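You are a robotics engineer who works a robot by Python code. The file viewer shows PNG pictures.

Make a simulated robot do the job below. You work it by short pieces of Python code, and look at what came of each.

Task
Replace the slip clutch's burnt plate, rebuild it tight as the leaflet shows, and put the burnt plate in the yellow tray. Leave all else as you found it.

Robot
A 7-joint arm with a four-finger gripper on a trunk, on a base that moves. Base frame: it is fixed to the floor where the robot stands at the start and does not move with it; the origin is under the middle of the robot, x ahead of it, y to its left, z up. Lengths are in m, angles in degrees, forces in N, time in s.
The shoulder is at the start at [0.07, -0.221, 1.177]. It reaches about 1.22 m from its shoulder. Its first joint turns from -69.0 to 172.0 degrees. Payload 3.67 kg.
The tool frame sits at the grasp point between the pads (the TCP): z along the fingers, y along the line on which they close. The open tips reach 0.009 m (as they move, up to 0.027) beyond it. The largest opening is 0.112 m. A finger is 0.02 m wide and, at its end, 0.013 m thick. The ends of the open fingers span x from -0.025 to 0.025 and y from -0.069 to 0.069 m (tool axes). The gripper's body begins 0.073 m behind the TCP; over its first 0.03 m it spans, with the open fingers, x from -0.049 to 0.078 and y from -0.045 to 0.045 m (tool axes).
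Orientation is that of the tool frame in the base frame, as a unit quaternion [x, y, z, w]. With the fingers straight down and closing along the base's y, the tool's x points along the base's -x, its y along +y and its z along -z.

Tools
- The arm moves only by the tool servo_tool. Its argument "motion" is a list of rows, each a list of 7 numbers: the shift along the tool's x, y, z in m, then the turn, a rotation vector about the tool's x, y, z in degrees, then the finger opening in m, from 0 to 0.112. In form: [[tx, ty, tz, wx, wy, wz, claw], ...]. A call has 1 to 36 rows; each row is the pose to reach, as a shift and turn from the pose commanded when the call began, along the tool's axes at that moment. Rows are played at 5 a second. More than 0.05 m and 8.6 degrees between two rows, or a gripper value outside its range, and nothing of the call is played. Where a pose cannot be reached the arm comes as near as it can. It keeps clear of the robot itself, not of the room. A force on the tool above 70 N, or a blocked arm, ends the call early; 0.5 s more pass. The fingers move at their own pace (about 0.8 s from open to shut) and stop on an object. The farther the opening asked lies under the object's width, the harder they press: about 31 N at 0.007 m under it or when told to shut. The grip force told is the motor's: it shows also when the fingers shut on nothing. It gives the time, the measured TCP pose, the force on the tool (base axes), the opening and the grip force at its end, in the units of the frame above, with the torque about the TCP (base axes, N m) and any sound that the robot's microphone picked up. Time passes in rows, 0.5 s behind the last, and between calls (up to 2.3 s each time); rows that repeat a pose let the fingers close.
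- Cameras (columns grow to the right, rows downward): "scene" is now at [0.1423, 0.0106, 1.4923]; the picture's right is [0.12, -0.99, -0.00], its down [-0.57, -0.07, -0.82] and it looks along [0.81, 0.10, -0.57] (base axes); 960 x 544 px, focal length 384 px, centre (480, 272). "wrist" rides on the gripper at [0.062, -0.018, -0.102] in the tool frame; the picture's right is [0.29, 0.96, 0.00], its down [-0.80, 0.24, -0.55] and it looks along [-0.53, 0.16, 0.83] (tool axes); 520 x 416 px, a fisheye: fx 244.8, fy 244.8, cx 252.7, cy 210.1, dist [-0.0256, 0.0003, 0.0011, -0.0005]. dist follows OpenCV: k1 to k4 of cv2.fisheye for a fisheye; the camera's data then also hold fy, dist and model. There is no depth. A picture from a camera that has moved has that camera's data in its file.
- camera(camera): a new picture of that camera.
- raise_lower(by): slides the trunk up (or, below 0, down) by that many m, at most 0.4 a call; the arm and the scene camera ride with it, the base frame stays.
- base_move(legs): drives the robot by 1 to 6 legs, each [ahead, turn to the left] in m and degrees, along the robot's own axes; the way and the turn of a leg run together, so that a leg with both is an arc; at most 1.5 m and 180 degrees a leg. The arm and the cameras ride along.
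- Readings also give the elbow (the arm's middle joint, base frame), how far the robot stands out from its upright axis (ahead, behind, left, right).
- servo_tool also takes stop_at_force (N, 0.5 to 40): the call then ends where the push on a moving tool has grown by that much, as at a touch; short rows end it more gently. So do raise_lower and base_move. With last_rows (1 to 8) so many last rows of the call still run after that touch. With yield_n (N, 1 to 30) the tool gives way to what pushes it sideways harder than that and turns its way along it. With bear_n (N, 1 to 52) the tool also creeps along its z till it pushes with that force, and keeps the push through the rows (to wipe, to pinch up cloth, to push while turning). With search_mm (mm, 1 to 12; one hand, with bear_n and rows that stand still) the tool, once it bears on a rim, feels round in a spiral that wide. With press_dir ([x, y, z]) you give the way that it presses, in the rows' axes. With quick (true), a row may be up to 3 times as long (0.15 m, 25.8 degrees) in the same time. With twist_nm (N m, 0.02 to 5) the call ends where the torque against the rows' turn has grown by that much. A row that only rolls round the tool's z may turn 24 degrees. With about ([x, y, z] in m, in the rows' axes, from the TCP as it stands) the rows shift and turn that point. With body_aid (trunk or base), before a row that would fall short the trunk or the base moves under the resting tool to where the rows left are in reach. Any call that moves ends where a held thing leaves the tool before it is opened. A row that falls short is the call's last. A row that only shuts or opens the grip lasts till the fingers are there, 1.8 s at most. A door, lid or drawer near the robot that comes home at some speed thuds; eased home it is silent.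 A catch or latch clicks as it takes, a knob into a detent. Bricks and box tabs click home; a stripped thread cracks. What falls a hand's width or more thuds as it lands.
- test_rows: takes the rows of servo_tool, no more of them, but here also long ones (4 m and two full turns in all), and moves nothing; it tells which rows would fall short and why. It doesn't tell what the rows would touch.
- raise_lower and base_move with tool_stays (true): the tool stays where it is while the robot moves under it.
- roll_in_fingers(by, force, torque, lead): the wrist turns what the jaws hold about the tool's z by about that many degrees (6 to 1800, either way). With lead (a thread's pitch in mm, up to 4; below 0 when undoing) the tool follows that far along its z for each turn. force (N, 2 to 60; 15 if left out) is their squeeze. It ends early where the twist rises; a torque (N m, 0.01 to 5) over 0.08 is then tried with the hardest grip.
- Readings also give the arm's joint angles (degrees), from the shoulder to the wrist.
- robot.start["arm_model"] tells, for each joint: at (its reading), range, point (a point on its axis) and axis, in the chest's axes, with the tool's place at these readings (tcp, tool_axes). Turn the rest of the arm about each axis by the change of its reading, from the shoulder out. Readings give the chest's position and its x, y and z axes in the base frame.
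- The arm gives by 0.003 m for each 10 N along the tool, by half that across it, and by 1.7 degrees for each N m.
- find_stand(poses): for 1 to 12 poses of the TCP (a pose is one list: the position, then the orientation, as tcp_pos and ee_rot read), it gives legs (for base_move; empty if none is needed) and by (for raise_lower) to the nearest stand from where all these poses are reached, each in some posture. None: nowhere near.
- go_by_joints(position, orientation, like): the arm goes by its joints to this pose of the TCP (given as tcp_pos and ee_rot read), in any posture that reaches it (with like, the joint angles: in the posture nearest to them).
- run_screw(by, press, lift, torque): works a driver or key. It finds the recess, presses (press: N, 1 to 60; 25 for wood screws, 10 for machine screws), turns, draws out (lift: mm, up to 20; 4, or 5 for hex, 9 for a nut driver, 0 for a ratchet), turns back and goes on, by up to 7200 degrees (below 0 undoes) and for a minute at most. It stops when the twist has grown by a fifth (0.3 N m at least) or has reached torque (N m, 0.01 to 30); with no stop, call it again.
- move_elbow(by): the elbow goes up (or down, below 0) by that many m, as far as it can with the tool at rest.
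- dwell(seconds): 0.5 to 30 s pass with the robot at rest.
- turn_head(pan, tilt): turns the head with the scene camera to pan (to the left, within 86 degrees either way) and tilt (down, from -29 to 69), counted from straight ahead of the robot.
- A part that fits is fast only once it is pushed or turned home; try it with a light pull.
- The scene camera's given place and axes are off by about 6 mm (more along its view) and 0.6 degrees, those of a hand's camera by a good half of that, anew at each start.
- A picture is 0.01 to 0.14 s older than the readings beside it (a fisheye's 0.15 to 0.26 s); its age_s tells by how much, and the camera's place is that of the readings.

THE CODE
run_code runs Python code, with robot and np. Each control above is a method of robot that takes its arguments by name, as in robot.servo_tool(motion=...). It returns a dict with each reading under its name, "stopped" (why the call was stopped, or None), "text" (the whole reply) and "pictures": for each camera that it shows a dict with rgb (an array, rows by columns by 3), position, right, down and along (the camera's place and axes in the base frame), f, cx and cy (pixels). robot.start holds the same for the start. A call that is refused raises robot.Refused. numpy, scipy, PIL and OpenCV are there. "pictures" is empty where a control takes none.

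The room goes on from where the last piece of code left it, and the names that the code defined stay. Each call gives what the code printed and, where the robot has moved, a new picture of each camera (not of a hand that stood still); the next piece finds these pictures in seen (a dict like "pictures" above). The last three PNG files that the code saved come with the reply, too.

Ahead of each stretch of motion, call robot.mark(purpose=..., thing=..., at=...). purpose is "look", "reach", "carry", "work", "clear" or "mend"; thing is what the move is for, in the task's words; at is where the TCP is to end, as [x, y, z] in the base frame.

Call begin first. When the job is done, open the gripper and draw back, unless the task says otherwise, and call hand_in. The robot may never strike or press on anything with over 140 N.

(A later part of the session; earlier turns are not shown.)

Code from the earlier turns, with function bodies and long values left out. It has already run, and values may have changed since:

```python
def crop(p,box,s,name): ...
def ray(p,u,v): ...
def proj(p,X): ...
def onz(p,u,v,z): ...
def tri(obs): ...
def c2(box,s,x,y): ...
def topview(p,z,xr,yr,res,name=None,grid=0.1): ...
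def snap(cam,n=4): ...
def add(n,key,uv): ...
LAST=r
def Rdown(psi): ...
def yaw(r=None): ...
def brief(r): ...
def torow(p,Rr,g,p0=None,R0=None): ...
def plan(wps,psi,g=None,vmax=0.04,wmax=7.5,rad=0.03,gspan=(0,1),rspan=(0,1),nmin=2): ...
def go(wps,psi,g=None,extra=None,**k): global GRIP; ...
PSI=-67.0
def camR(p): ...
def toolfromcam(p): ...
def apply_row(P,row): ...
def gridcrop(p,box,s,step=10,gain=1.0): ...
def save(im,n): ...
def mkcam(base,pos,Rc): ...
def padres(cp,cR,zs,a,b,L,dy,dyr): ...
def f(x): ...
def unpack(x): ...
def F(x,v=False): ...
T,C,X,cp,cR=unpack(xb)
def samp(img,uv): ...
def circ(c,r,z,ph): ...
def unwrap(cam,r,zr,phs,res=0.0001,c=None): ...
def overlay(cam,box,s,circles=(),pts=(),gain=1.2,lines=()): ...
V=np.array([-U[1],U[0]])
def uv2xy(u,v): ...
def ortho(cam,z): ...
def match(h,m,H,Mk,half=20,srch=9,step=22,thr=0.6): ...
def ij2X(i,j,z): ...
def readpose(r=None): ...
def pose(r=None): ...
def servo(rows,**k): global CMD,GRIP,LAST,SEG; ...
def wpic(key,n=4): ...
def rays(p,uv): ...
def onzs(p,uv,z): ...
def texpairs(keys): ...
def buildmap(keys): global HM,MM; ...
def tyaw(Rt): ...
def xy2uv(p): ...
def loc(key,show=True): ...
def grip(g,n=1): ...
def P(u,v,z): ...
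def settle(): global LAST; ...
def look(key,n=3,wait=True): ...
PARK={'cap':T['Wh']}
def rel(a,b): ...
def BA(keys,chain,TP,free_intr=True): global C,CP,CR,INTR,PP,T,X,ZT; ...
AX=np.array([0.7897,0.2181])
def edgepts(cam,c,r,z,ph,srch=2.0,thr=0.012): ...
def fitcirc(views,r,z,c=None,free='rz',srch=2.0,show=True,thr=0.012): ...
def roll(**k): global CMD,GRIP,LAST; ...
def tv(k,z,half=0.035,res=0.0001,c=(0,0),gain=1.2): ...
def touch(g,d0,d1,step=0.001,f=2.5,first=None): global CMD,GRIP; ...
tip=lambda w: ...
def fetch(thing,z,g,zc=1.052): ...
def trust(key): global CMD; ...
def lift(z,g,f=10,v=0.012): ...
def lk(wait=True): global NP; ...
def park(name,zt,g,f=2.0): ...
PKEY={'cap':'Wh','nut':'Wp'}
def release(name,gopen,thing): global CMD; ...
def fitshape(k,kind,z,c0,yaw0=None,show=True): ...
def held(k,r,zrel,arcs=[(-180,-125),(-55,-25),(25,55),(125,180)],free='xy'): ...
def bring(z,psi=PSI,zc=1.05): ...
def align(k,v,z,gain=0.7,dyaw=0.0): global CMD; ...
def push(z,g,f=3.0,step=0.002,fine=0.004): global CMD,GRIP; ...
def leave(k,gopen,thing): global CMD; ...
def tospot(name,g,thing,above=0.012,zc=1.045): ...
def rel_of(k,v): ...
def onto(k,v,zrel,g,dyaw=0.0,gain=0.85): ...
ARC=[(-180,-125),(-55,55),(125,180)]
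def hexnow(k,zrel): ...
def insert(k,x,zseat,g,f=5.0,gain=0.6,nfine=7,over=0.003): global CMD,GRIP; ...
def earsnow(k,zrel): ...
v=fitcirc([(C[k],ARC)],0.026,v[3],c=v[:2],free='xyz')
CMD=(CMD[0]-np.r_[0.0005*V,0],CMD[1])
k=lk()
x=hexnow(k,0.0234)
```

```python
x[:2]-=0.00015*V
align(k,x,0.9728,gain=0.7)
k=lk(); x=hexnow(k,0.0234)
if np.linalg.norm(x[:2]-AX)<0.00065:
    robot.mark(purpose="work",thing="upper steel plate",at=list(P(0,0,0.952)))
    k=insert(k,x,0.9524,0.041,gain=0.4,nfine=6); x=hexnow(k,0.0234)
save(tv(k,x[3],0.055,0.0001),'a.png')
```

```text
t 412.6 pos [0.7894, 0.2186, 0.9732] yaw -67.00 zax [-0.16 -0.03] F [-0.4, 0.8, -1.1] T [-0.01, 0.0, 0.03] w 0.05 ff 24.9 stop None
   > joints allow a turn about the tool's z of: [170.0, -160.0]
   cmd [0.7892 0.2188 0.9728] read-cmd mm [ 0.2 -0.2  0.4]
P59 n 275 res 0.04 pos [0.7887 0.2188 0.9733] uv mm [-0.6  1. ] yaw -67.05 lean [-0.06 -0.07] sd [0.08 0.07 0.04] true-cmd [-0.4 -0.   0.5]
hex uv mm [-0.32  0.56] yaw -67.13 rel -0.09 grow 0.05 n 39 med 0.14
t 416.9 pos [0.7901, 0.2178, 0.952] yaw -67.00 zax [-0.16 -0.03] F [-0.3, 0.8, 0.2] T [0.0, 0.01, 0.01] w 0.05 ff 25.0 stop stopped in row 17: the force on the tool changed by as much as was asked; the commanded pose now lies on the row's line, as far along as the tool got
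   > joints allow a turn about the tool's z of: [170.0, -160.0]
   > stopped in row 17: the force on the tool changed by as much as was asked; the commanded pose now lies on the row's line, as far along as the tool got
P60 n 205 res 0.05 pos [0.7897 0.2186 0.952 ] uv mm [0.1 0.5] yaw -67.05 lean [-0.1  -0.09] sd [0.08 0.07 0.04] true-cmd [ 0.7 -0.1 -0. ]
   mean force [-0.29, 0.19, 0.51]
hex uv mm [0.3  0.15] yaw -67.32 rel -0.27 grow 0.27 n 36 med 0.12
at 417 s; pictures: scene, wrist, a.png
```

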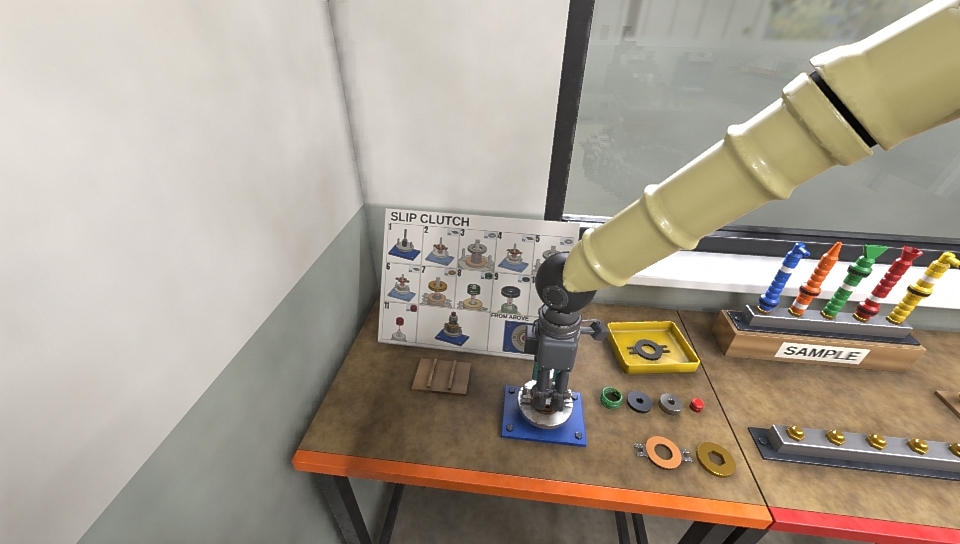

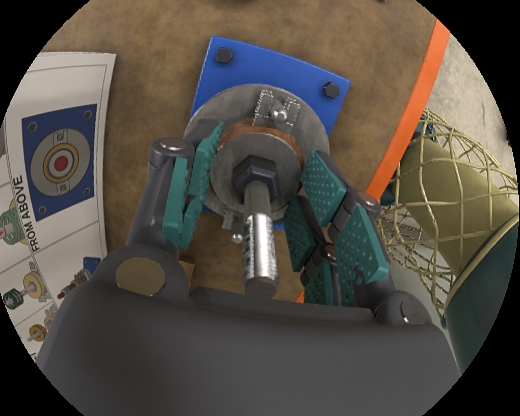

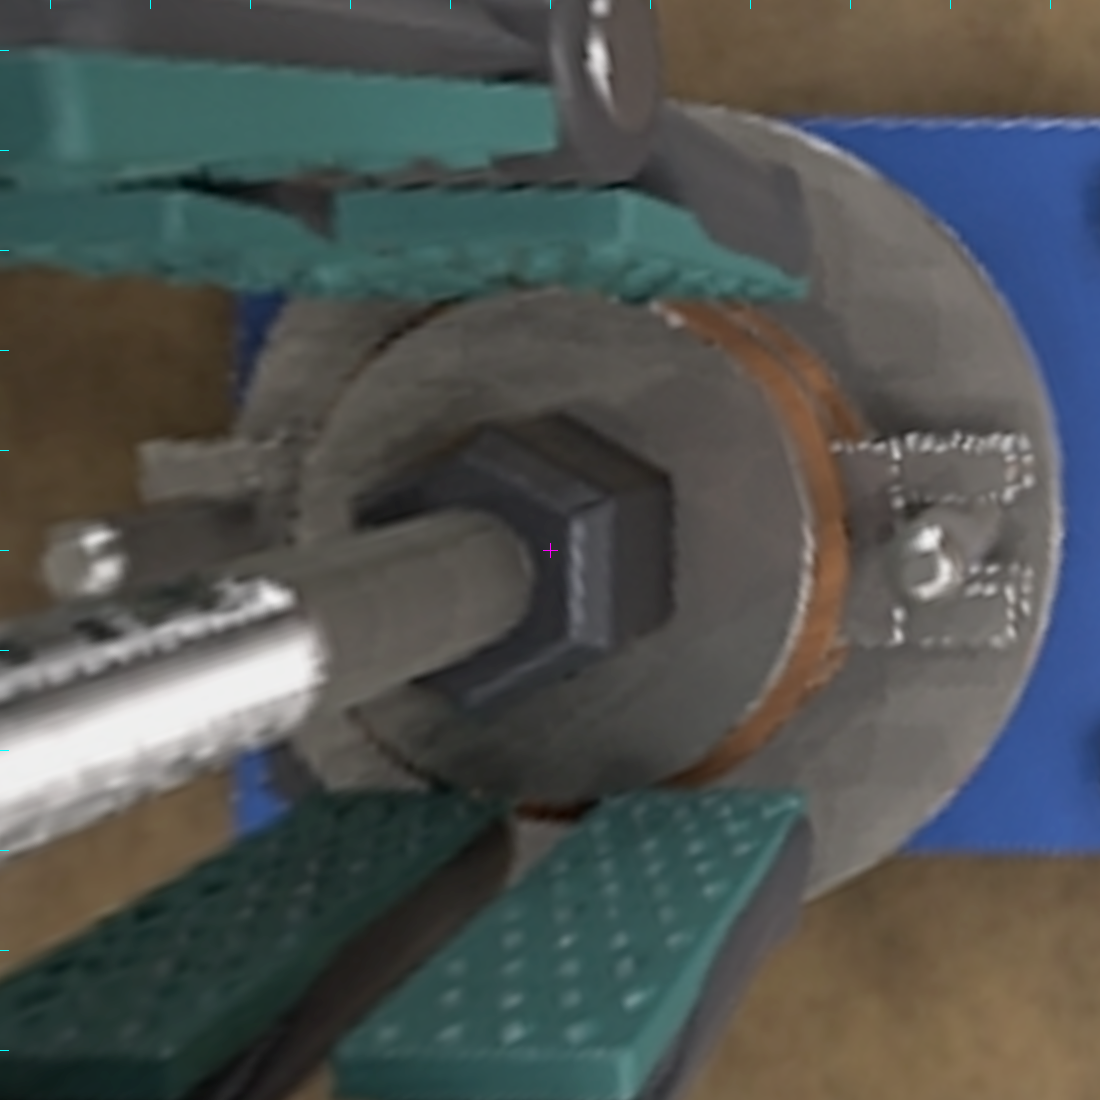

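```python
leave(k,0.064,'upper steel plate')
k=tospot('F3',0.070,'top friction plate')
v=fitcirc([(C[k],[(-180,180)])],0.0287,0.866,c=PARK['F3'][0][:2],free='xyz'); x=fitshape(k,'ears',v[3]-0.001,v[:2],PSI)
assert abs(v[3]-0.866)<0.0015
k=onto(k,v,0.0208,0.067,gain=0.6)
v=fitcirc([(C[k],[(-180,180)])],0.0287,v[3],c=v[:2],free='xyz'); rl=rel_of(k,v); print(np.round(rl*1000,2)); x=fitshape(k,'ears',v[3]-0.001,v[:2],PSI)
assert 0.0195<rl[2]<0.0223 and np.hypot(*rl[:2])<0.002
grip(0.047)
assert 0.054<LAST['grip_width']<0.058
robot.mark(purpose="carry",thing="top friction plate",at=list(P(0,0,0.957)))
bring(0.980,psi=CMD[1])
k=lk(); x=earsnow(k,rl[2])
```

```text
t 418.0 pos [0.7904, 0.2175, 0.9517] yaw -67.00 zax [-0.22 -0.13] F [1.0, 0.5, 0.2] T [-0.02, 0.0, -0.01] w 0.0648 ff 0.1 stop None
   > mean force: [0.06, 0.35, 0.01]
   > joints allow a turn about the tool's z of: [170.0, -160.0]
   cmd [0.7897 0.2186 0.952 ] read-cmd mm [ 0.7 -1.1 -0.3]
t 421.2 pos [0.8223, 0.008, 0.8977] yaw -66.59 zax [-0.1   0.06] F [-0.2, 0.4, -1.2] T [-0.02, 0.03, 0.01] w 0.0706 ff 0.1 stop None
   > joints allow a turn about the tool's z of: [320.0, -140.0]
   cmd [0.8223 0.0091 0.8992] read-cmd mm [-0.  -1.1 -1.5]
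P61 n 204 res 0.10 pos [0.8219 0.0081 0.8971] uv mm [ -52. -206.] yaw -66.52 lean [-0.02  0.05] sd [0.05 0.04 0.07] true-cmd [-0.4 -1.1 -2.1]
uv mm [ -50.72 -205.59] r 28.70 z 0.8658 n 119 med 0.10
ears uv mm [ -50.49 -205.59] yaw -67.20 rel -0.68 grow -0.06 n 72 med 0.18
t 422.8 pos [0.8223, 0.0095, 0.8887] yaw -66.49 zax [-0.1   0.06] F [0.1, -0.4, -0.2] T [0.01, 0.01, -0.02] w 0.0664 ff 0.1 stop None
   > joints allow a turn about the tool's z of: [320.0, -140.0]
   cmd [0.8224 0.0085 0.8866] read-cmd mm [-0.1  1.   2.1]
P62 n 169 res 0.13 pos [0.8229 0.0093 0.887 ] uv mm [ -50.6 -205.2] yaw -66.51 lean [-0.08  0.06] sd [0.05 0.04 0.07] true-cmd [0.6 0.8 0.4]
uv mm [ -50.7  -205.84] r 28.70 z 0.8660 n 119 med 0.11
[ 0.64  0.04 20.91]
ears uv mm [ -50.38 -205.84] yaw -67.18 rel -0.68 grow -0.12 n 72 med 0.16
t 423.8 pos [0.8224, 0.009, 0.8887] yaw -66.49 zax [-0.1   0.06] F [-0.3, -0.3, 0.4] T [0.01, 0.08, -0.03] w 0.0558 ff 24.6 stop None
   > mean force: [-0.13, 0.0, 0.61]
   > joints allow a turn about the tool's z of: [320.0, -140.0]
   cmd [0.8224 0.0085 0.8866] read-cmd mm [0.  0.5 2.1]
t 427.2 pos [0.7904, 0.2198, 0.982] yaw -66.49 zax [-0.1   0.06] F [-0.8, 0.1, -0.6] T [0.01, -0.02, 0.04] w 0.0558 ff 30.2 stop None
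   > joints allow a turn about the tool's z of: [170.0, -160.0]
   cmd [0.7897 0.2181 0.98  ] read-cmd mm [0.7 1.7 2. ]
P63 n 295 res 0.04 pos [0.7902 0.2203 0.982 ] uv mm [1.4 1.8] yaw -66.56 lean [-0.13  0.05] sd [0.09 0.08 0.04] true-cmd [0.5 2.2 2. ]
uv mm [1.93 1.4 ] r 28.70 z 0.9611 n 50 med 0.22
ears uv mm [1.96 1.4 ] yaw -67.24 rel -0.69 grow -0.10 n 65 med 0.17
at 428 s; pictures: scene, wrist
```

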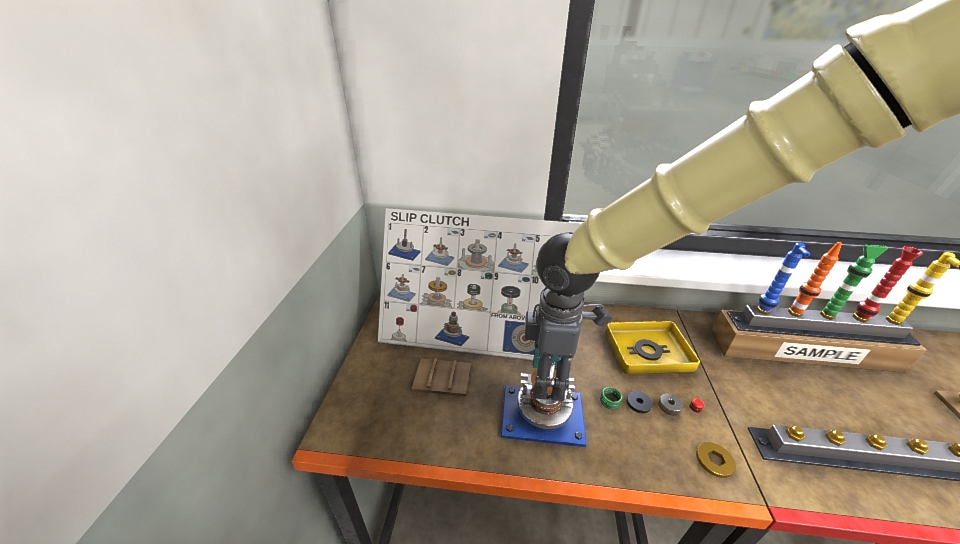

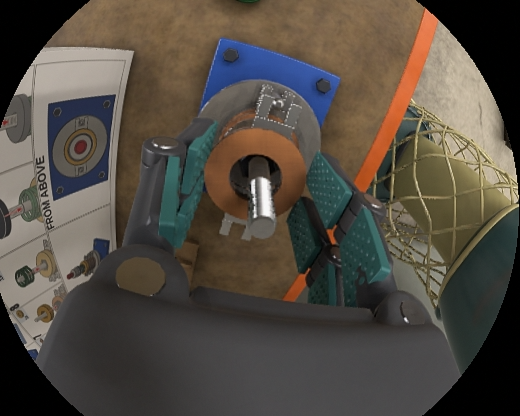

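```python
TGT=np.array([0.0001,0.0]); zr=rl[2]
align(k,x,0.9745,gain=0.7)
k=lk(); x=earsnow(k,zr)
if np.linalg.norm(x[:2]-uv2xy(*TGT))>0.0007:
    align(k,x,T[k][0][2]-0.001,gain=0.7); k=lk(); x=earsnow(k,zr)
if np.linalg.norm(x[:2]-uv2xy(*TGT))<0.0007:
    robot.mark(purpose="work",thing="top friction plate",at=list(P(0,0,0.957)))
    k=insert(k,x,0.957,0.047,gain=0.4,nfine=12); x=earsnow(k,zr)
save(tv(k,x[3],0.055,0.0001),'a.png')
```

```text
t 428.7 pos [0.7895, 0.2166, 0.9757] yaw -66.59 zax [-0.1   0.06] F [0.0, 0.9, -0.6] T [0.02, -0.01, 0.02] w 0.0558 ff 30.3 stop None
   > joints allow a turn about the tool's z of: [170.0, -160.0]
   cmd [0.7894 0.2189 0.9745] read-cmd mm [ 0.1 -2.3  1.2]
P64 n 266 res 0.04 pos [0.7894 0.2179 0.9748] uv mm [-0.3 -0.1] yaw -66.57 lean [-0.12  0.05] sd [0.08 0.07 0.04] true-cmd [-0.  -1.1  0.3]
uv mm [ 0.25 -0.57] r 28.70 z 0.9538 n 45 med 0.20
ears uv mm [ 0.28 -0.57] yaw -67.31 rel -0.74 grow -0.10 n 61 med 0.21
t 433.4 pos [0.7889, 0.2169, 0.9579] yaw -66.49 zax [-0.1   0.06] F [-0.3, 0.5, 1.7] T [0.03, 0.01, 0.04] w 0.0558 ff 30.1 stop stopped in row 18: the force on the tool changed by as much as was asked; the commanded pose now lies on the row's line, as far along as the tool got
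   > joints allow a turn about the tool's z of: [170.0, -160.0]
   > stopped in row 18: the force on the tool changed by as much as was asked; the commanded pose now lies on the row's line, as far along as the tool got
P65 n 209 res 0.05 pos [0.7899 0.2175 0.9574] uv mm [-0.1 -0.7] yaw -66.56 lean [-0.16  0.05] sd [0.08 0.07 0.04] true-cmd [ 0.6 -0.6 -0.5]
   mean force [-0.1, -0.06, 0.26]
uv mm [ 0.26 -0.99] r 28.70 z 0.9365 n 48 med 0.15
ears uv mm [ 0.46 -0.99] yaw -67.05 rel -0.49 grow 0.04 n 58 med 0.22
at 434 s; pictures: scene, wrist, a.png
```

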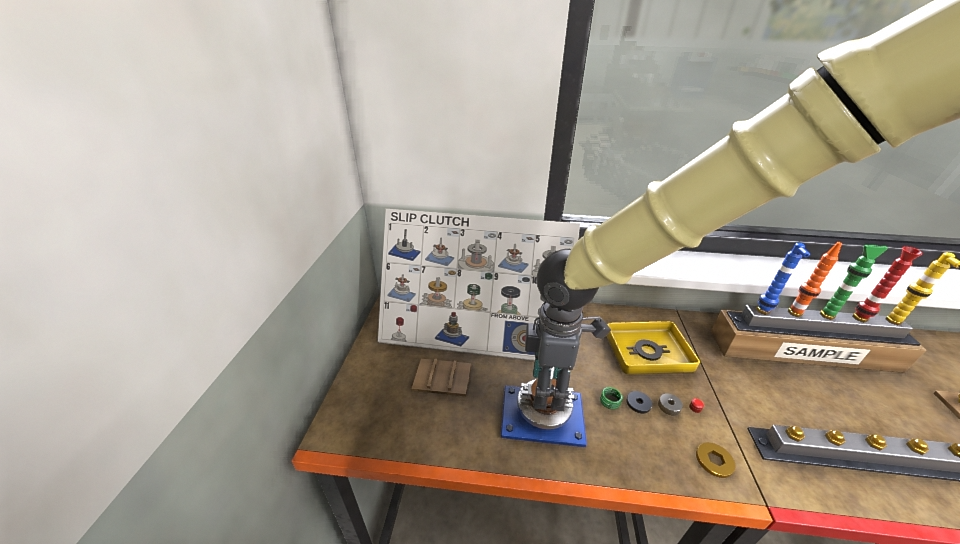

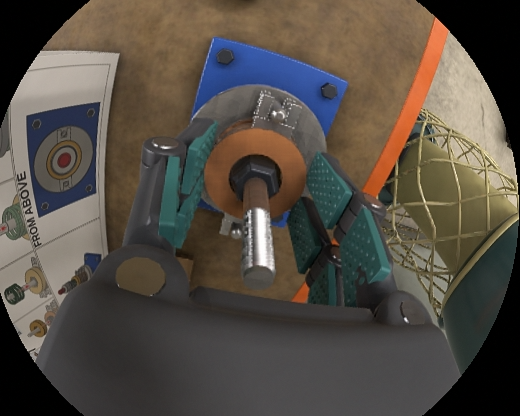

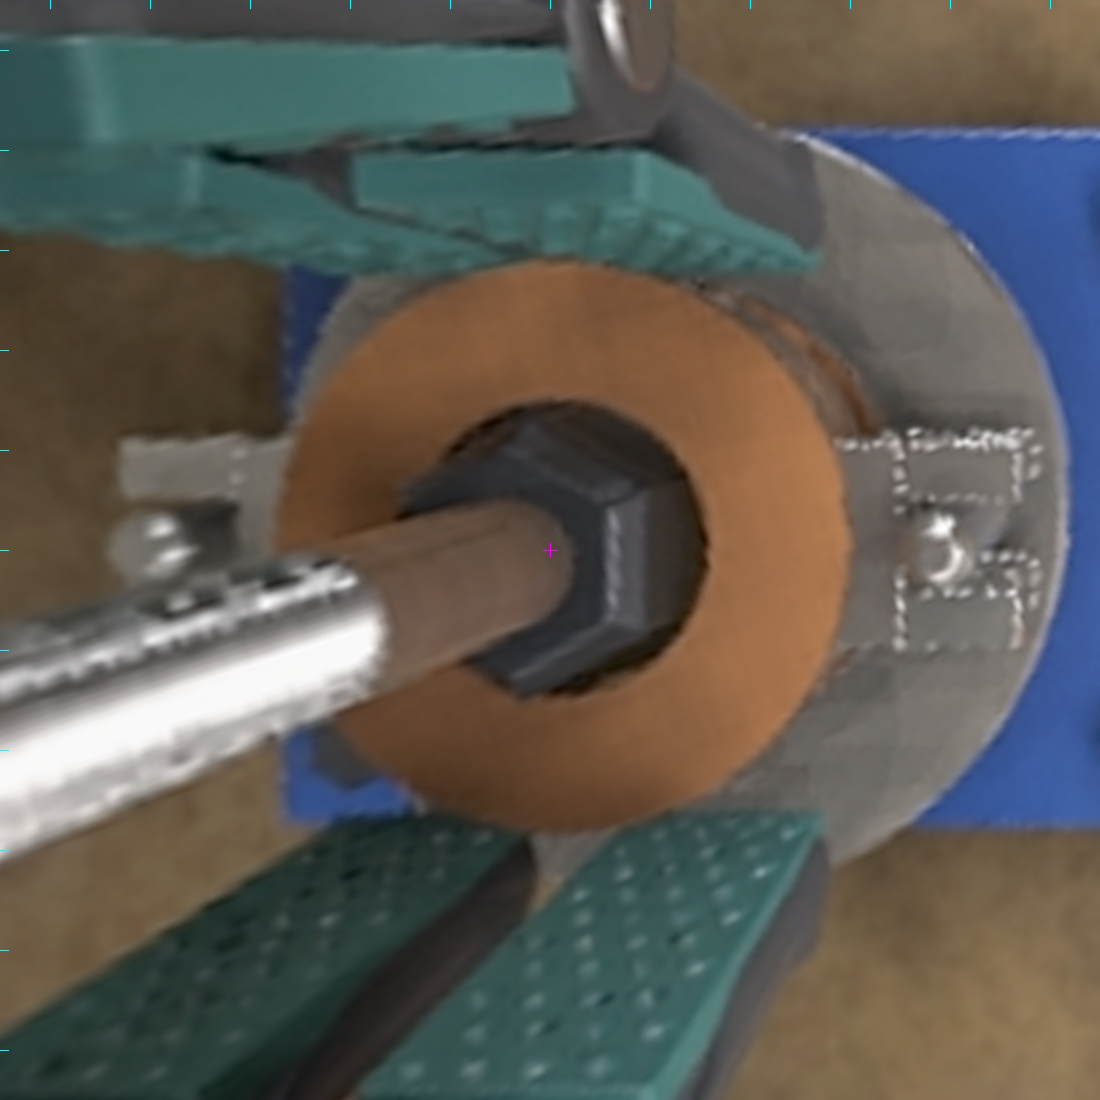

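```python
CMD=(T[k][0].copy(),CMD[1])
servo([torow(CMD[0]+np.r_[0.0006*V,0],CMD[1],0.047)])
k=lk(); x=earsnow(k,zr)
leave(k,0.067,'top friction plate')
k=tospot('gold',0.070,'brass pressure plate')
v=fitcirc([(C[k],ARC)],0.029,0.867,c=PARK['gold'][0][:2],free='xyz'); x=fitshape(k,'hex',v[3],v[:2],PSI)
assert abs(v[3]-0.867)<0.0015
k=onto(k,v,0.0200,0.067,gain=0.6)
v=fitcirc([(C[k],ARC)],0.029,v[3],c=v[:2],free='xyz'); rl=rel_of(k,v); print(np.round(rl*1000,2)); x=fitshape(k,'hex',v[3],v[:2],PSI)
assert 0.0187<rl[2]<0.0215 and np.hypot(*rl[:2])<0.002
grip(0.047)
assert 0.054<LAST['grip_width']<0.059
robot.mark(purpose="carry",thing="brass pressure plate",at=list(P(0,0,0.9645)))
bring(0.980,psi=CMD[1])
k=lk(); x=hexnow(k,rl[2])
```

```text
t 434.5 pos [0.7903, 0.2174, 0.9588] yaw -66.59 zax [-0.25  0.03] F [-1.5, -0.9, 0.5] T [0.03, 0.02, 0.06] w 0.0558 ff 30.6 stop None
   > joints allow a turn about the tool's z of: [160.0, -160.0]
   cmd [0.7897 0.218  0.9574] read-cmd mm [ 0.6 -0.6  1.4]
P66 n 209 res 0.05 pos [0.7899 0.2186 0.9574] uv mm [0.4 0.4] yaw -66.63 lean [-0.17  0.03] sd [0.08 0.07 0.04] true-cmd [0.3 0.6 0. ]
uv mm [0.74 0.05] r 28.70 z 0.9365 n 50 med 0.31
ears uv mm [0.97 0.05] yaw -67.32 rel -0.70 grow 0.00 n 60 med 0.25
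t 435.5 pos [0.7906, 0.2173, 0.9587] yaw -66.59 zax [-0.19  0.13] F [0.4, 0.4, 0.7] T [-0.04, 0.0, 0.03] w 0.0675 ff 0.1 stop None
   > mean force: [-0.25, -0.36, 0.19]
   > joints allow a turn about the tool's z of: [160.0, -160.0]
   cmd [0.7899 0.2186 0.9574] read-cmd mm [ 0.7 -1.3  1.3]
t 439.1 pos [0.8534, -0.0737, 0.8983] yaw -67.00 zax [-0.19  0.13] F [0.3, 0.7, -0.1] T [0.04, -0.03, 0.0] w 0.0699 ff 0.1 stop None
   > joints allow a turn about the tool's z of: [340.0, -130.0]
   cmd [ 0.8543 -0.0723  0.899 ] read-cmd mm [-0.9 -1.4 -0.7]
P67 n 168 res 0.10 pos [ 0.8532 -0.0732  0.8984] uv mm [ -54.8 -293. ] yaw -67.08 lean [-0.01  0.11] sd [0.11 0.07 0.1 ] true-cmd [-1.1 -0.8 -0.6]
uv mm [ -53.43 -291.5 ] r 29.00 z 0.8665 n 75 med 0.14
hex uv mm [ -53.31 -291.21] yaw -66.86 rel 0.22 grow 0.18 n 54 med 0.09
t 440.8 pos [0.8534, -0.0736, 0.8872] yaw -67.00 zax [-0.22  0.29] F [0.5, 1.1, -0.3] T [0.02, 0.0, -0.02] w 0.0672 ff 0.2 stop None
   > joints allow a turn about the tool's z of: [340.0, -130.0]
   cmd [ 0.8534 -0.0721  0.8865] read-cmd mm [-0.  -1.5  0.7]
P68 n 136 res 0.11 pos [ 0.8534 -0.0719  0.8857] uv mm [ -54.2 -292. ] yaw -67.07 lean [-0.07  0.2 ] sd [0.11 0.08 0.11] true-cmd [ 0.   0.2 -0.8]
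uv mm [ -53.33 -291.66] r 29.00 z 0.8667 n 75 med 0.19
[-0.23 -0.83 19.  ]
hex uv mm [ -53.2  -291.27] yaw -67.57 rel -0.50 grow 0.14 n 54 med 0.11
t 441.8 pos [0.8537, -0.074, 0.8871] yaw -67.00 zax [-0.22  0.29] F [-0.5, -0.1, -0.2] T [0.03, 0.01, 0.02] w 0.0564 ff 26.9 stop None
   > mean force: [0.21, 0.25, 0.23]
   > joints allow a turn about the tool's z of: [340.0, -130.0]
   cmd [ 0.8534 -0.0721  0.8865] read-cmd mm [ 0.3 -1.9  0.6]
t 445.7 pos [0.7895, 0.2184, 0.9797] yaw -67.16 zax [ 0. -0.] F [0.2, 0.3, -1.1] T [0.01, 0.0, 0.0] w 0.0564 ff 26.5 stop None
   > joints allow a turn about the tool's z of: [170.0, -160.0]
   cmd [0.7897 0.2181 0.98  ] read-cmd mm [-0.2  0.3 -0.3]
P69 n 288 res 0.04 pos [0.7899 0.2182 0.9795] uv mm [0.3 0. ] yaw -67.08 lean [0.04 0.12] sd [0.09 0.08 0.04] true-cmd [ 0.2  0.1 -0.5]
hex uv mm [0.41 0.98] yaw -67.17 rel -0.10 grow 0.09 n 41 med 0.13
at 446 s; pictures: scene, wrist
```

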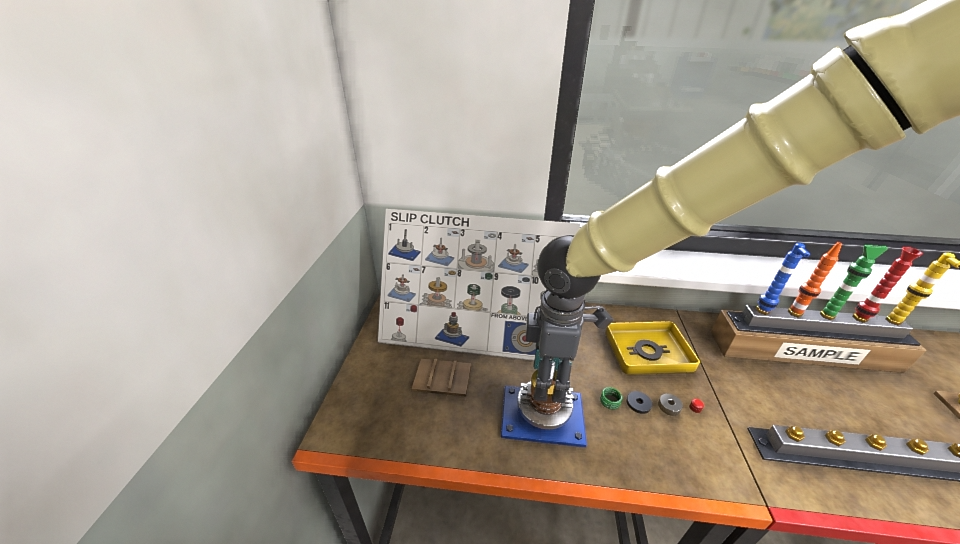

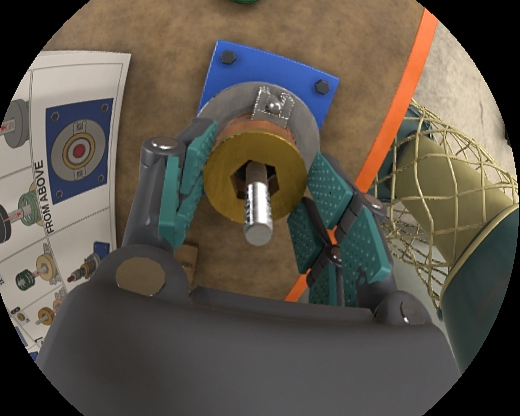

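```python
TGT=np.array([0.00005,0.00015]); zr=rl[2]
align(k,x,0.9735,gain=0.6)
k=lk(); x=hexnow(k,zr)
if np.linalg.norm(x[:2]-uv2xy(*TGT))>0.00065:
    align(k,x,T[k][0][2]-0.001,gain=0.7); k=lk(); x=hexnow(k,zr)
if np.linalg.norm(x[:2]-uv2xy(*TGT))<0.00065:
    robot.mark(purpose="work",thing="brass pressure plate",at=list(P(0,0,0.9635)))
    k=insert(k,x,0.9635,0.047,gain=0.5,nfine=12); x=hexnow(k,zr)
save(tv(k,x[3],0.055,0.0001),'a.png')
```

```text
t 447.2 pos [0.7892, 0.2182, 0.9744] yaw -67.16 zax [-0.1   0.06] F [-0.5, 1.2, -1.6] T [0.0, 0.0, 0.02] w 0.0564 ff 26.0 stop None
   > joints allow a turn about the tool's z of: [170.0, -160.0]
   cmd [0.7899 0.2177 0.9735] read-cmd mm [-0.7  0.5  0.9]
P70 n 269 res 0.04 pos [0.7898 0.2174 0.9738] uv mm [-0.2 -0.7] yaw -67.08 lean [0.05 0.09] sd [0.08 0.07 0.04] true-cmd [-0.1 -0.3  0.3]
hex uv mm [0.02 0.37] yaw -66.61 rel 0.47 grow 0.06 n 48 med 0.10
t 450.4 pos [0.79, 0.2163, 0.9644] yaw -67.16 zax [-0.1   0.06] F [0.8, -2.7, 0.6] T [-0.07, 0.04, 0.02] w 0.0564 ff 26.3 stop stopped in row 11: the force on the tool changed by as much as was asked; the commanded pose now lies on the row's line, as far along as the tool got
   > joints allow a turn about the tool's z of: [160.0, -160.0]
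   > stopped in row 11: the force on the tool changed by as much as was asked; the commanded pose now lies on the row's line, as far along as the tool got
P71 n 233 res 0.05 pos [0.7899 0.2177 0.9634] uv mm [ 0.  -0.4] yaw -67.08 lean [-0.02  0.02] sd [0.08 0.07 0.04] true-cmd [-0.   0.5 -1. ]
   mean force [-0.65, -2.65, 0.62]
hex uv mm [0.2  0.56] yaw -66.46 rel 0.63 grow 0.13 n 48 med 0.08
at 451 s; pictures: scene, wrist, a.png
```

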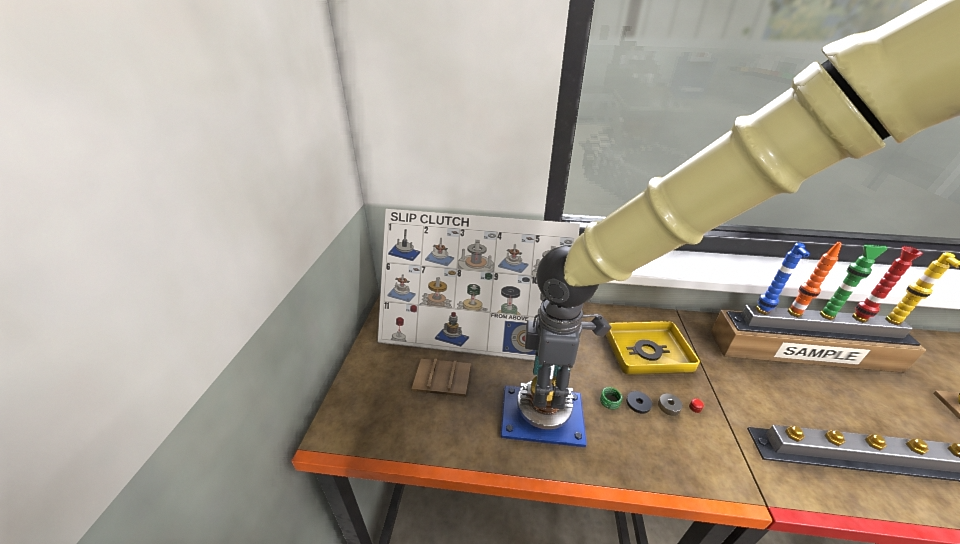

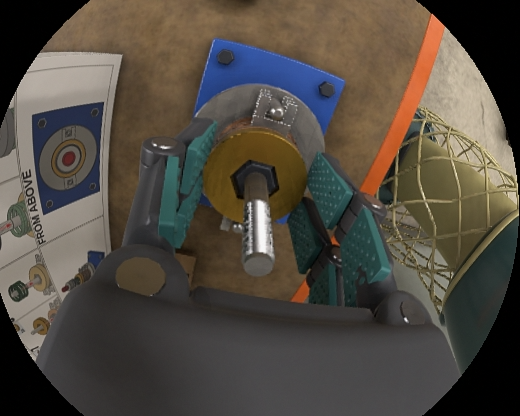

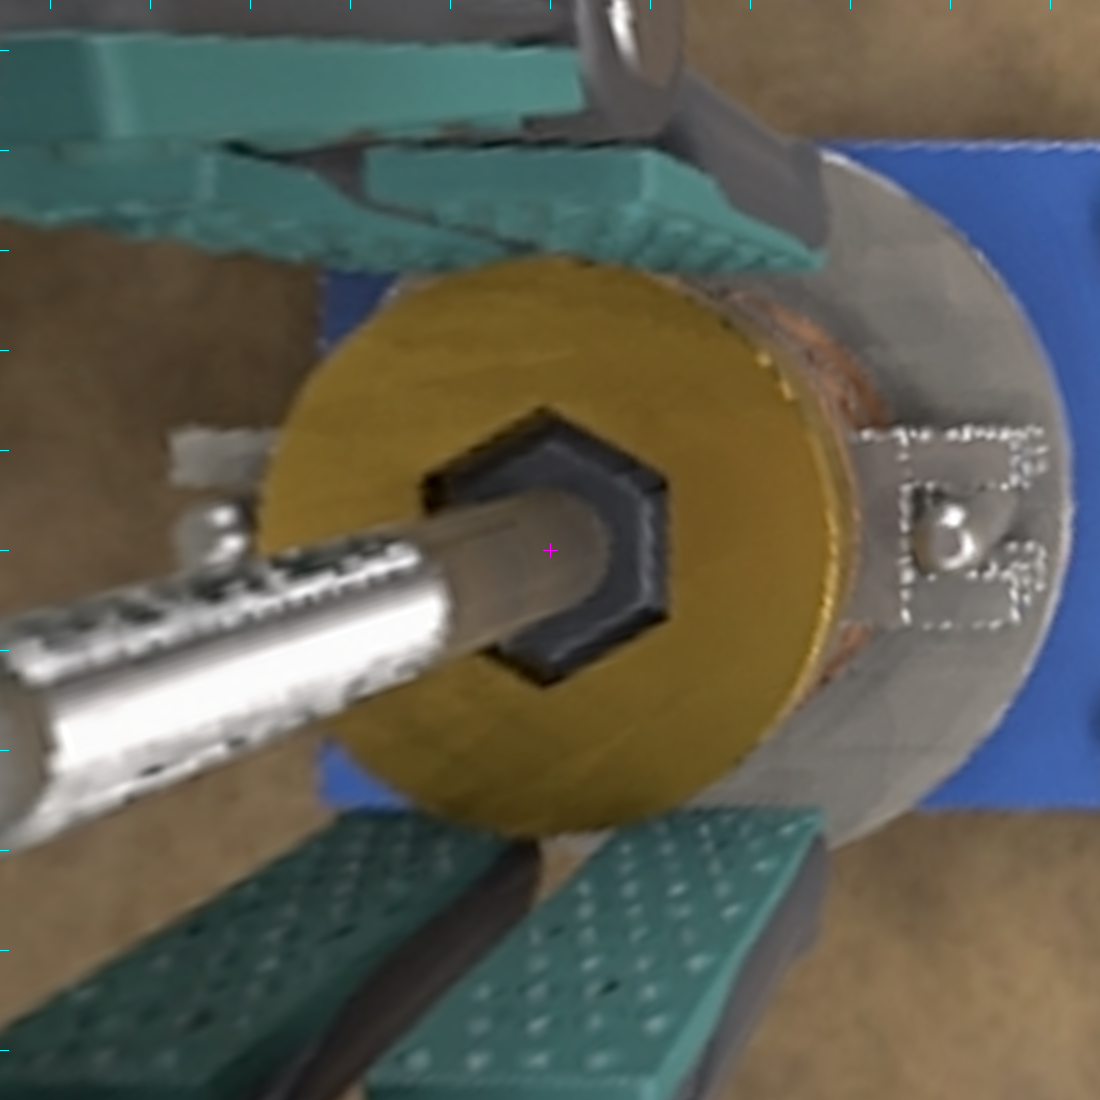

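```python
leave(k,0.067,'brass pressure plate')
k=tospot('spring',0.052,'green spring',above=0.012)
SARC=[(-180,-100),(100,180),(-100,-65),(65,100)]
print('refs'); 
for kk in('P3','P4',PKEY['spring']):
    vv=held(kk,0.0185,0.0115,arcs=[(-180,-125),(125,180),(-55,-40),(40,55)],free='xy'); print(kk,np.round(rel_of(kk,vv)*1000,2))
print('now')
v=fitcirc([(C[k],[(-180,-125),(125,180),(-55,-40),(40,55)])],0.0185,PARK['spring'][0][2]-0.0115,c=PARK['spring'][0][:2],free='xy')
save(np.hstack([tv('P2',0.966,0.03),tv(k,v[3],0.03,c=xy2uv(v[:2]))]),'a.png')
```

```text
t 451.5 pos [0.7924, 0.2176, 0.9646] yaw -67.16 zax [-0.19  0.13] F [-0.5, 0.2, -0.6] T [0.0, -0.03, -0.01] w 0.0668 ff 0.2 stop None
   > mean force: [0.02, -0.43, 0.14]
   > joints allow a turn about the tool's z of: [160.0, -160.0]
   cmd [0.7899 0.2177 0.9634] read-cmd mm [ 2.5 -0.1  1.2]
t 454.1 pos [0.8871, 0.1143, 0.9028] yaw -67.16 zax [-0.03  0.16] F [-0.2, 0.8, -0.3] T [0.0, -0.03, -0.02] w 0.0515 ff 0.0 stop None
   > joints allow a turn about the tool's z of: [240.0, -140.0]
   cmd [0.8852 0.1151 0.9024] read-cmd mm [ 1.9 -0.8  0.4]
P72 n 249 res 0.09 pos [0.8868 0.1162 0.9018] uv mm [  49.8 -131.7] yaw -67.08 lean [0.04 0.04] sd [0.04 0.05 0.03] true-cmd [ 1.6  1.1 -0.6]
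refs
uv mm [-0.37  1.18] r 18.50 z 0.9656 n 39 med 0.23
P3 [-0.17 -0.08 11.5 ]
uv mm [-0.96  1.51] r 18.50 z 1.0430 n 47 med 0.11
P4 [-0.36 -0.22 11.5 ]
uv mm [  48.08 -131.62] r 18.50 z 0.8789 n 44 med 0.17
P5 [-0.44 -0.15 11.5 ]
now
uv mm [  47.81 -132.13] r 18.50 z 0.8789 n 27 med 0.15
at 455 s; pictures: scene, wrist, a.png
```

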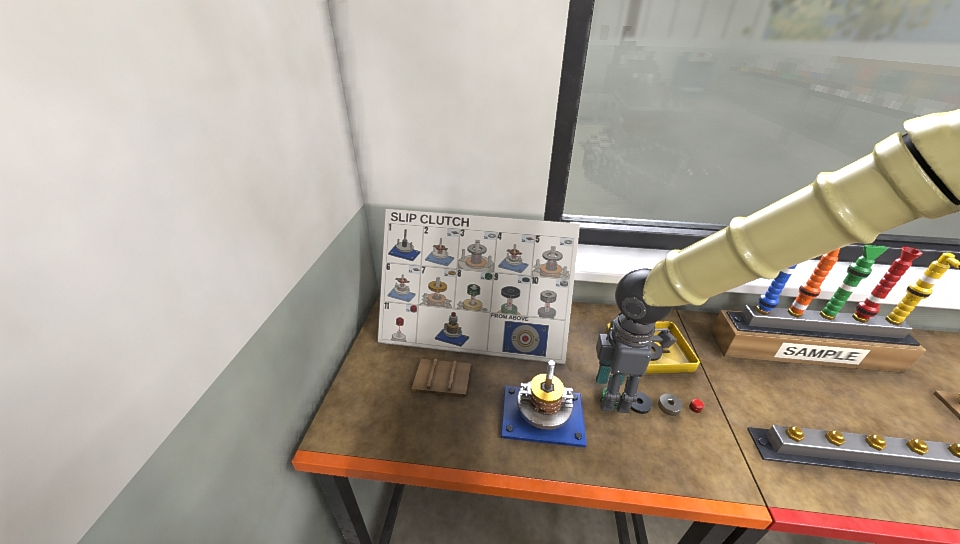

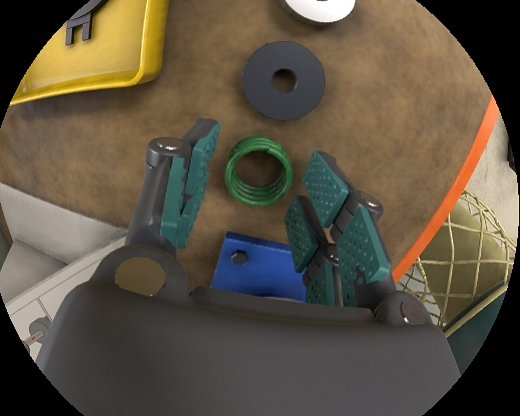

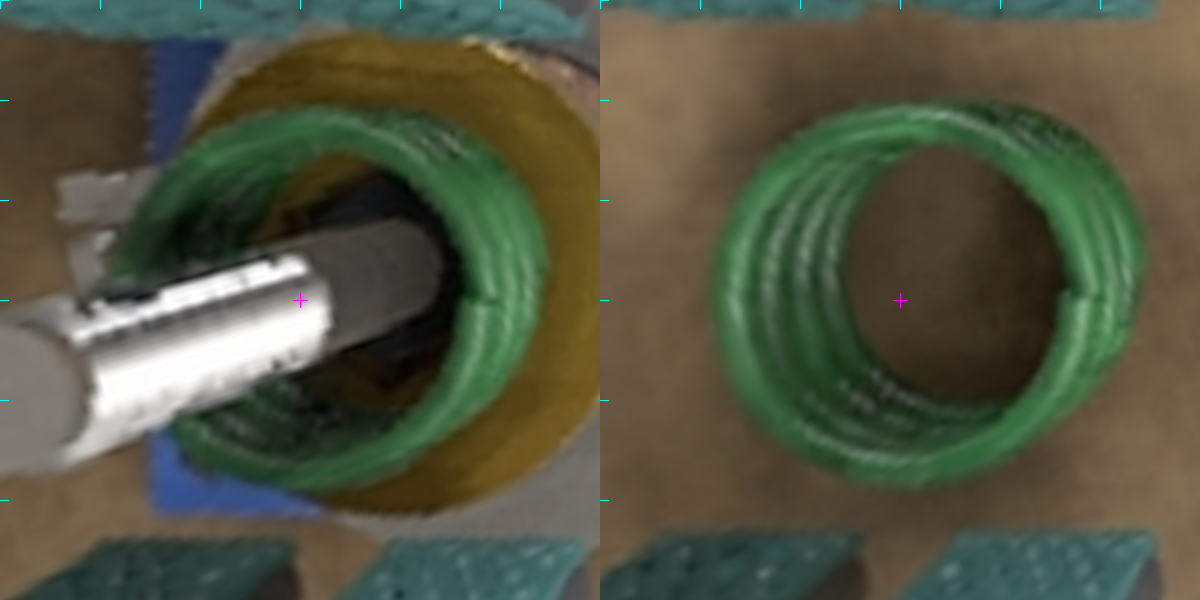

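```python
SA=[(-180,-125),(125,180),(-55,-40),(40,55)]
k=onto(k,v,0.0115,0.046,gain=0.65)
zr=T[k][0][2]-v[3]; print(np.round(rel_of(k,v)*1000,2))
grip(0.027)
assert 0.034<LAST['grip_width']<0.039
robot.mark(purpose="carry",thing="green spring",at=list(P(0,0,0.977)))
bring(0.986,psi=CMD[1],zc=1.055)
k=lk(); x=held(k,0.0185,zr,arcs=SA); print(np.round(rel_of(k,x)*1000,2))
save(np.hstack([tv('P2',0.966,0.03),tv(k,x[3],0.03)]),'a.png')
```

```text
t 455.8 pos [0.8844, 0.1137, 0.892] yaw -67.16 zax [-0.19  0.13] F [0.6, 0.5, 0.0] T [0.01, -0.02, 0.01] w 0.0456 ff 0.0 stop None
   > joints allow a turn about the tool's z of: [250.0, -140.0]
   cmd [0.8855 0.1153 0.8904] read-cmd mm [-1.1 -1.6  1.6]
P73 n 239 res 0.10 pos [0.8843 0.1147 0.8899] uv mm [  46.9 -132.1] yaw -67.09 lean [0.03 0.05] sd [0.03 0.04 0.03] true-cmd [-1.2 -0.6 -0.4]
[ 0.05 -0.88 11.05]
t 456.8 pos [0.8845, 0.1133, 0.8922] yaw -67.16 zax [-0.03  0.16] F [-0.5, -0.2, 1.4] T [-0.03, 0.02, -0.01] w 0.0363 ff 26.2 stop None
   > mean force: [-0.11, -0.09, 0.73]
   > joints allow a turn about the tool's z of: [250.0, -140.0]
   cmd [0.8855 0.1153 0.8904] read-cmd mm [-1.  -2.   1.8]
t 459.8 pos [0.7887, 0.2155, 0.9859] yaw -67.16 zax [-0.03  0.16] F [0.4, 0.0, -1.0] T [0.03, 0.02, -0.01] w 0.0363 ff 26.2 stop None
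   > joints allow a turn about the tool's z of: [170.0, -160.0]
   cmd [0.7897 0.2181 0.986 ] read-cmd mm [-1.  -2.6 -0.1]
P74 n 331 res 0.04 pos [0.7888 0.2171 0.9864] uv mm [-1.3 -0.6] yaw -67.09 lean [-0.02  0.08] sd [0.08 0.07 0.04] true-cmd [-0.9 -1.   0.4]
uv mm [-1.21 -0.21] r 18.50 z 0.9754 n 34 med 0.19
[-0.35 -0.04 11.05]
at 460 s; pictures: scene, wrist, a.png
```

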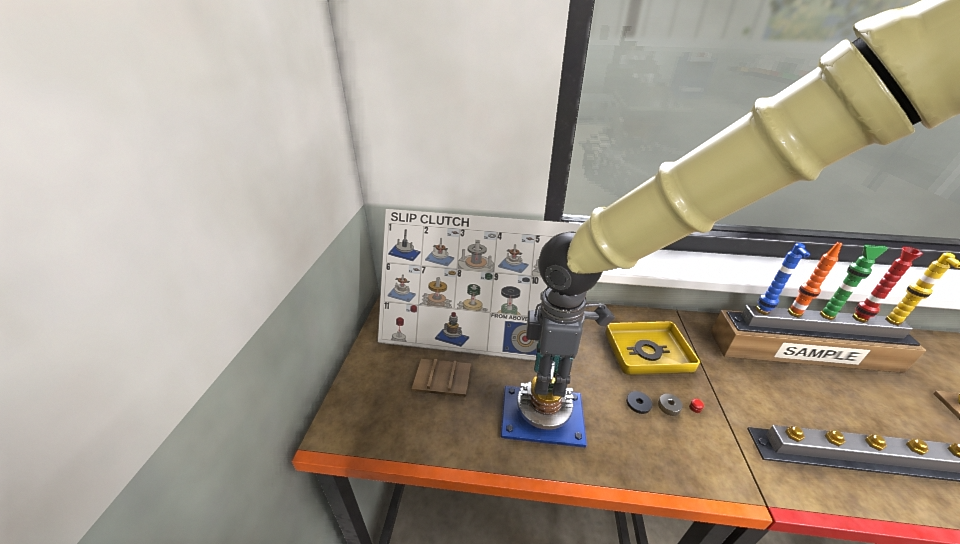

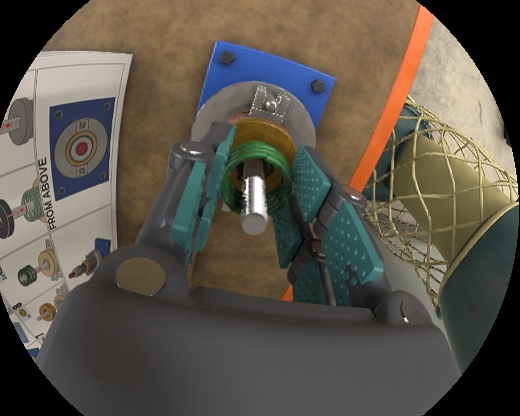

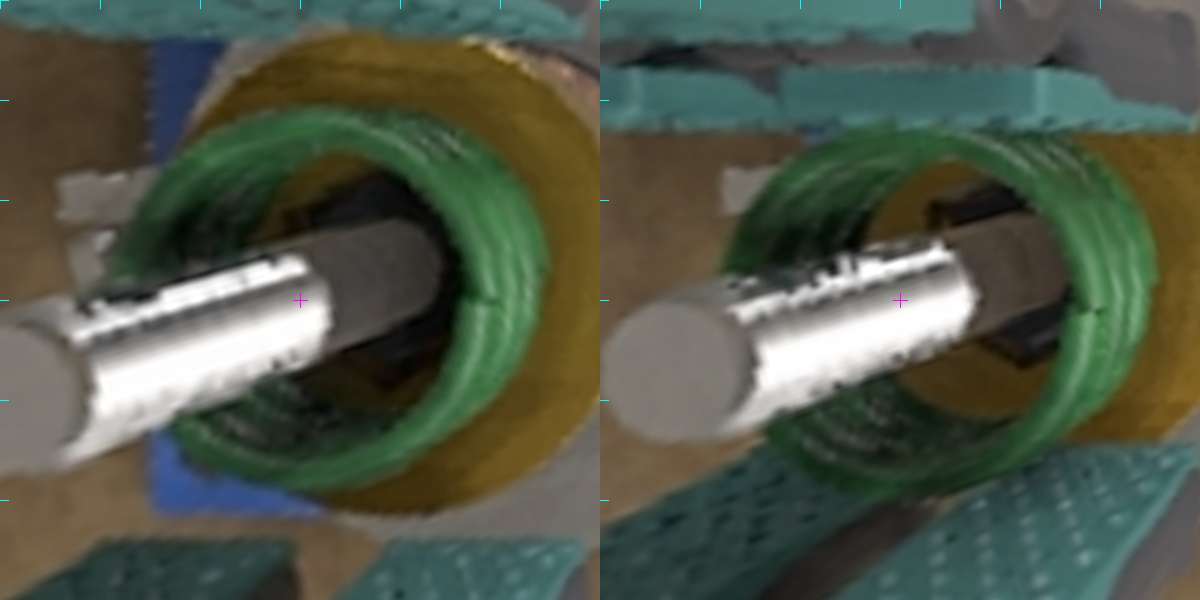

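```python
TGT=np.array([-0.0002,0.0004])
robot.mark(purpose="work",thing="green spring",at=list(P(0,0,0.977)))
k=insert(k,x,0.9768,0.027,f=4,gain=0.7,nfine=2); x=held(k,0.0185,zr,arcs=SA)
save(np.hstack([tv('P2',0.966,0.03),tv(k,0.966,0.03)]),'a.png')
```

```text
t 463.0 pos [0.7887, 0.2176, 0.977] yaw -67.16 zax [-0.03  0.16] F [0.5, 0.0, 1.2] T [-0.04, 0.06, -0.02] w 0.0363 ff 26.5 stop stopped in row 11: the force on the tool changed by as much as was asked; the commanded pose now lies on the row's line, as far along as the tool got
   > joints allow a turn about the tool's z of: [160.0, -160.0]
   > stopped in row 11: the force on the tool changed by as much as was asked; the commanded pose now lies on the row's line, as far along as the tool got
P75 n 306 res 0.04 pos [0.7896 0.2181 0.9765] uv mm [-0.1  0.1] yaw -67.09 lean [-0.03  0.07] sd [0.08 0.07 0.04] true-cmd [ 0.4  0.4 -0.5]
   mean force [0.17, 0.0, 0.72]
uv mm [-0.04  0.44] r 18.50 z 0.9654 n 37 med 0.18
at 464 s; pictures: scene, wrist, a.png
```

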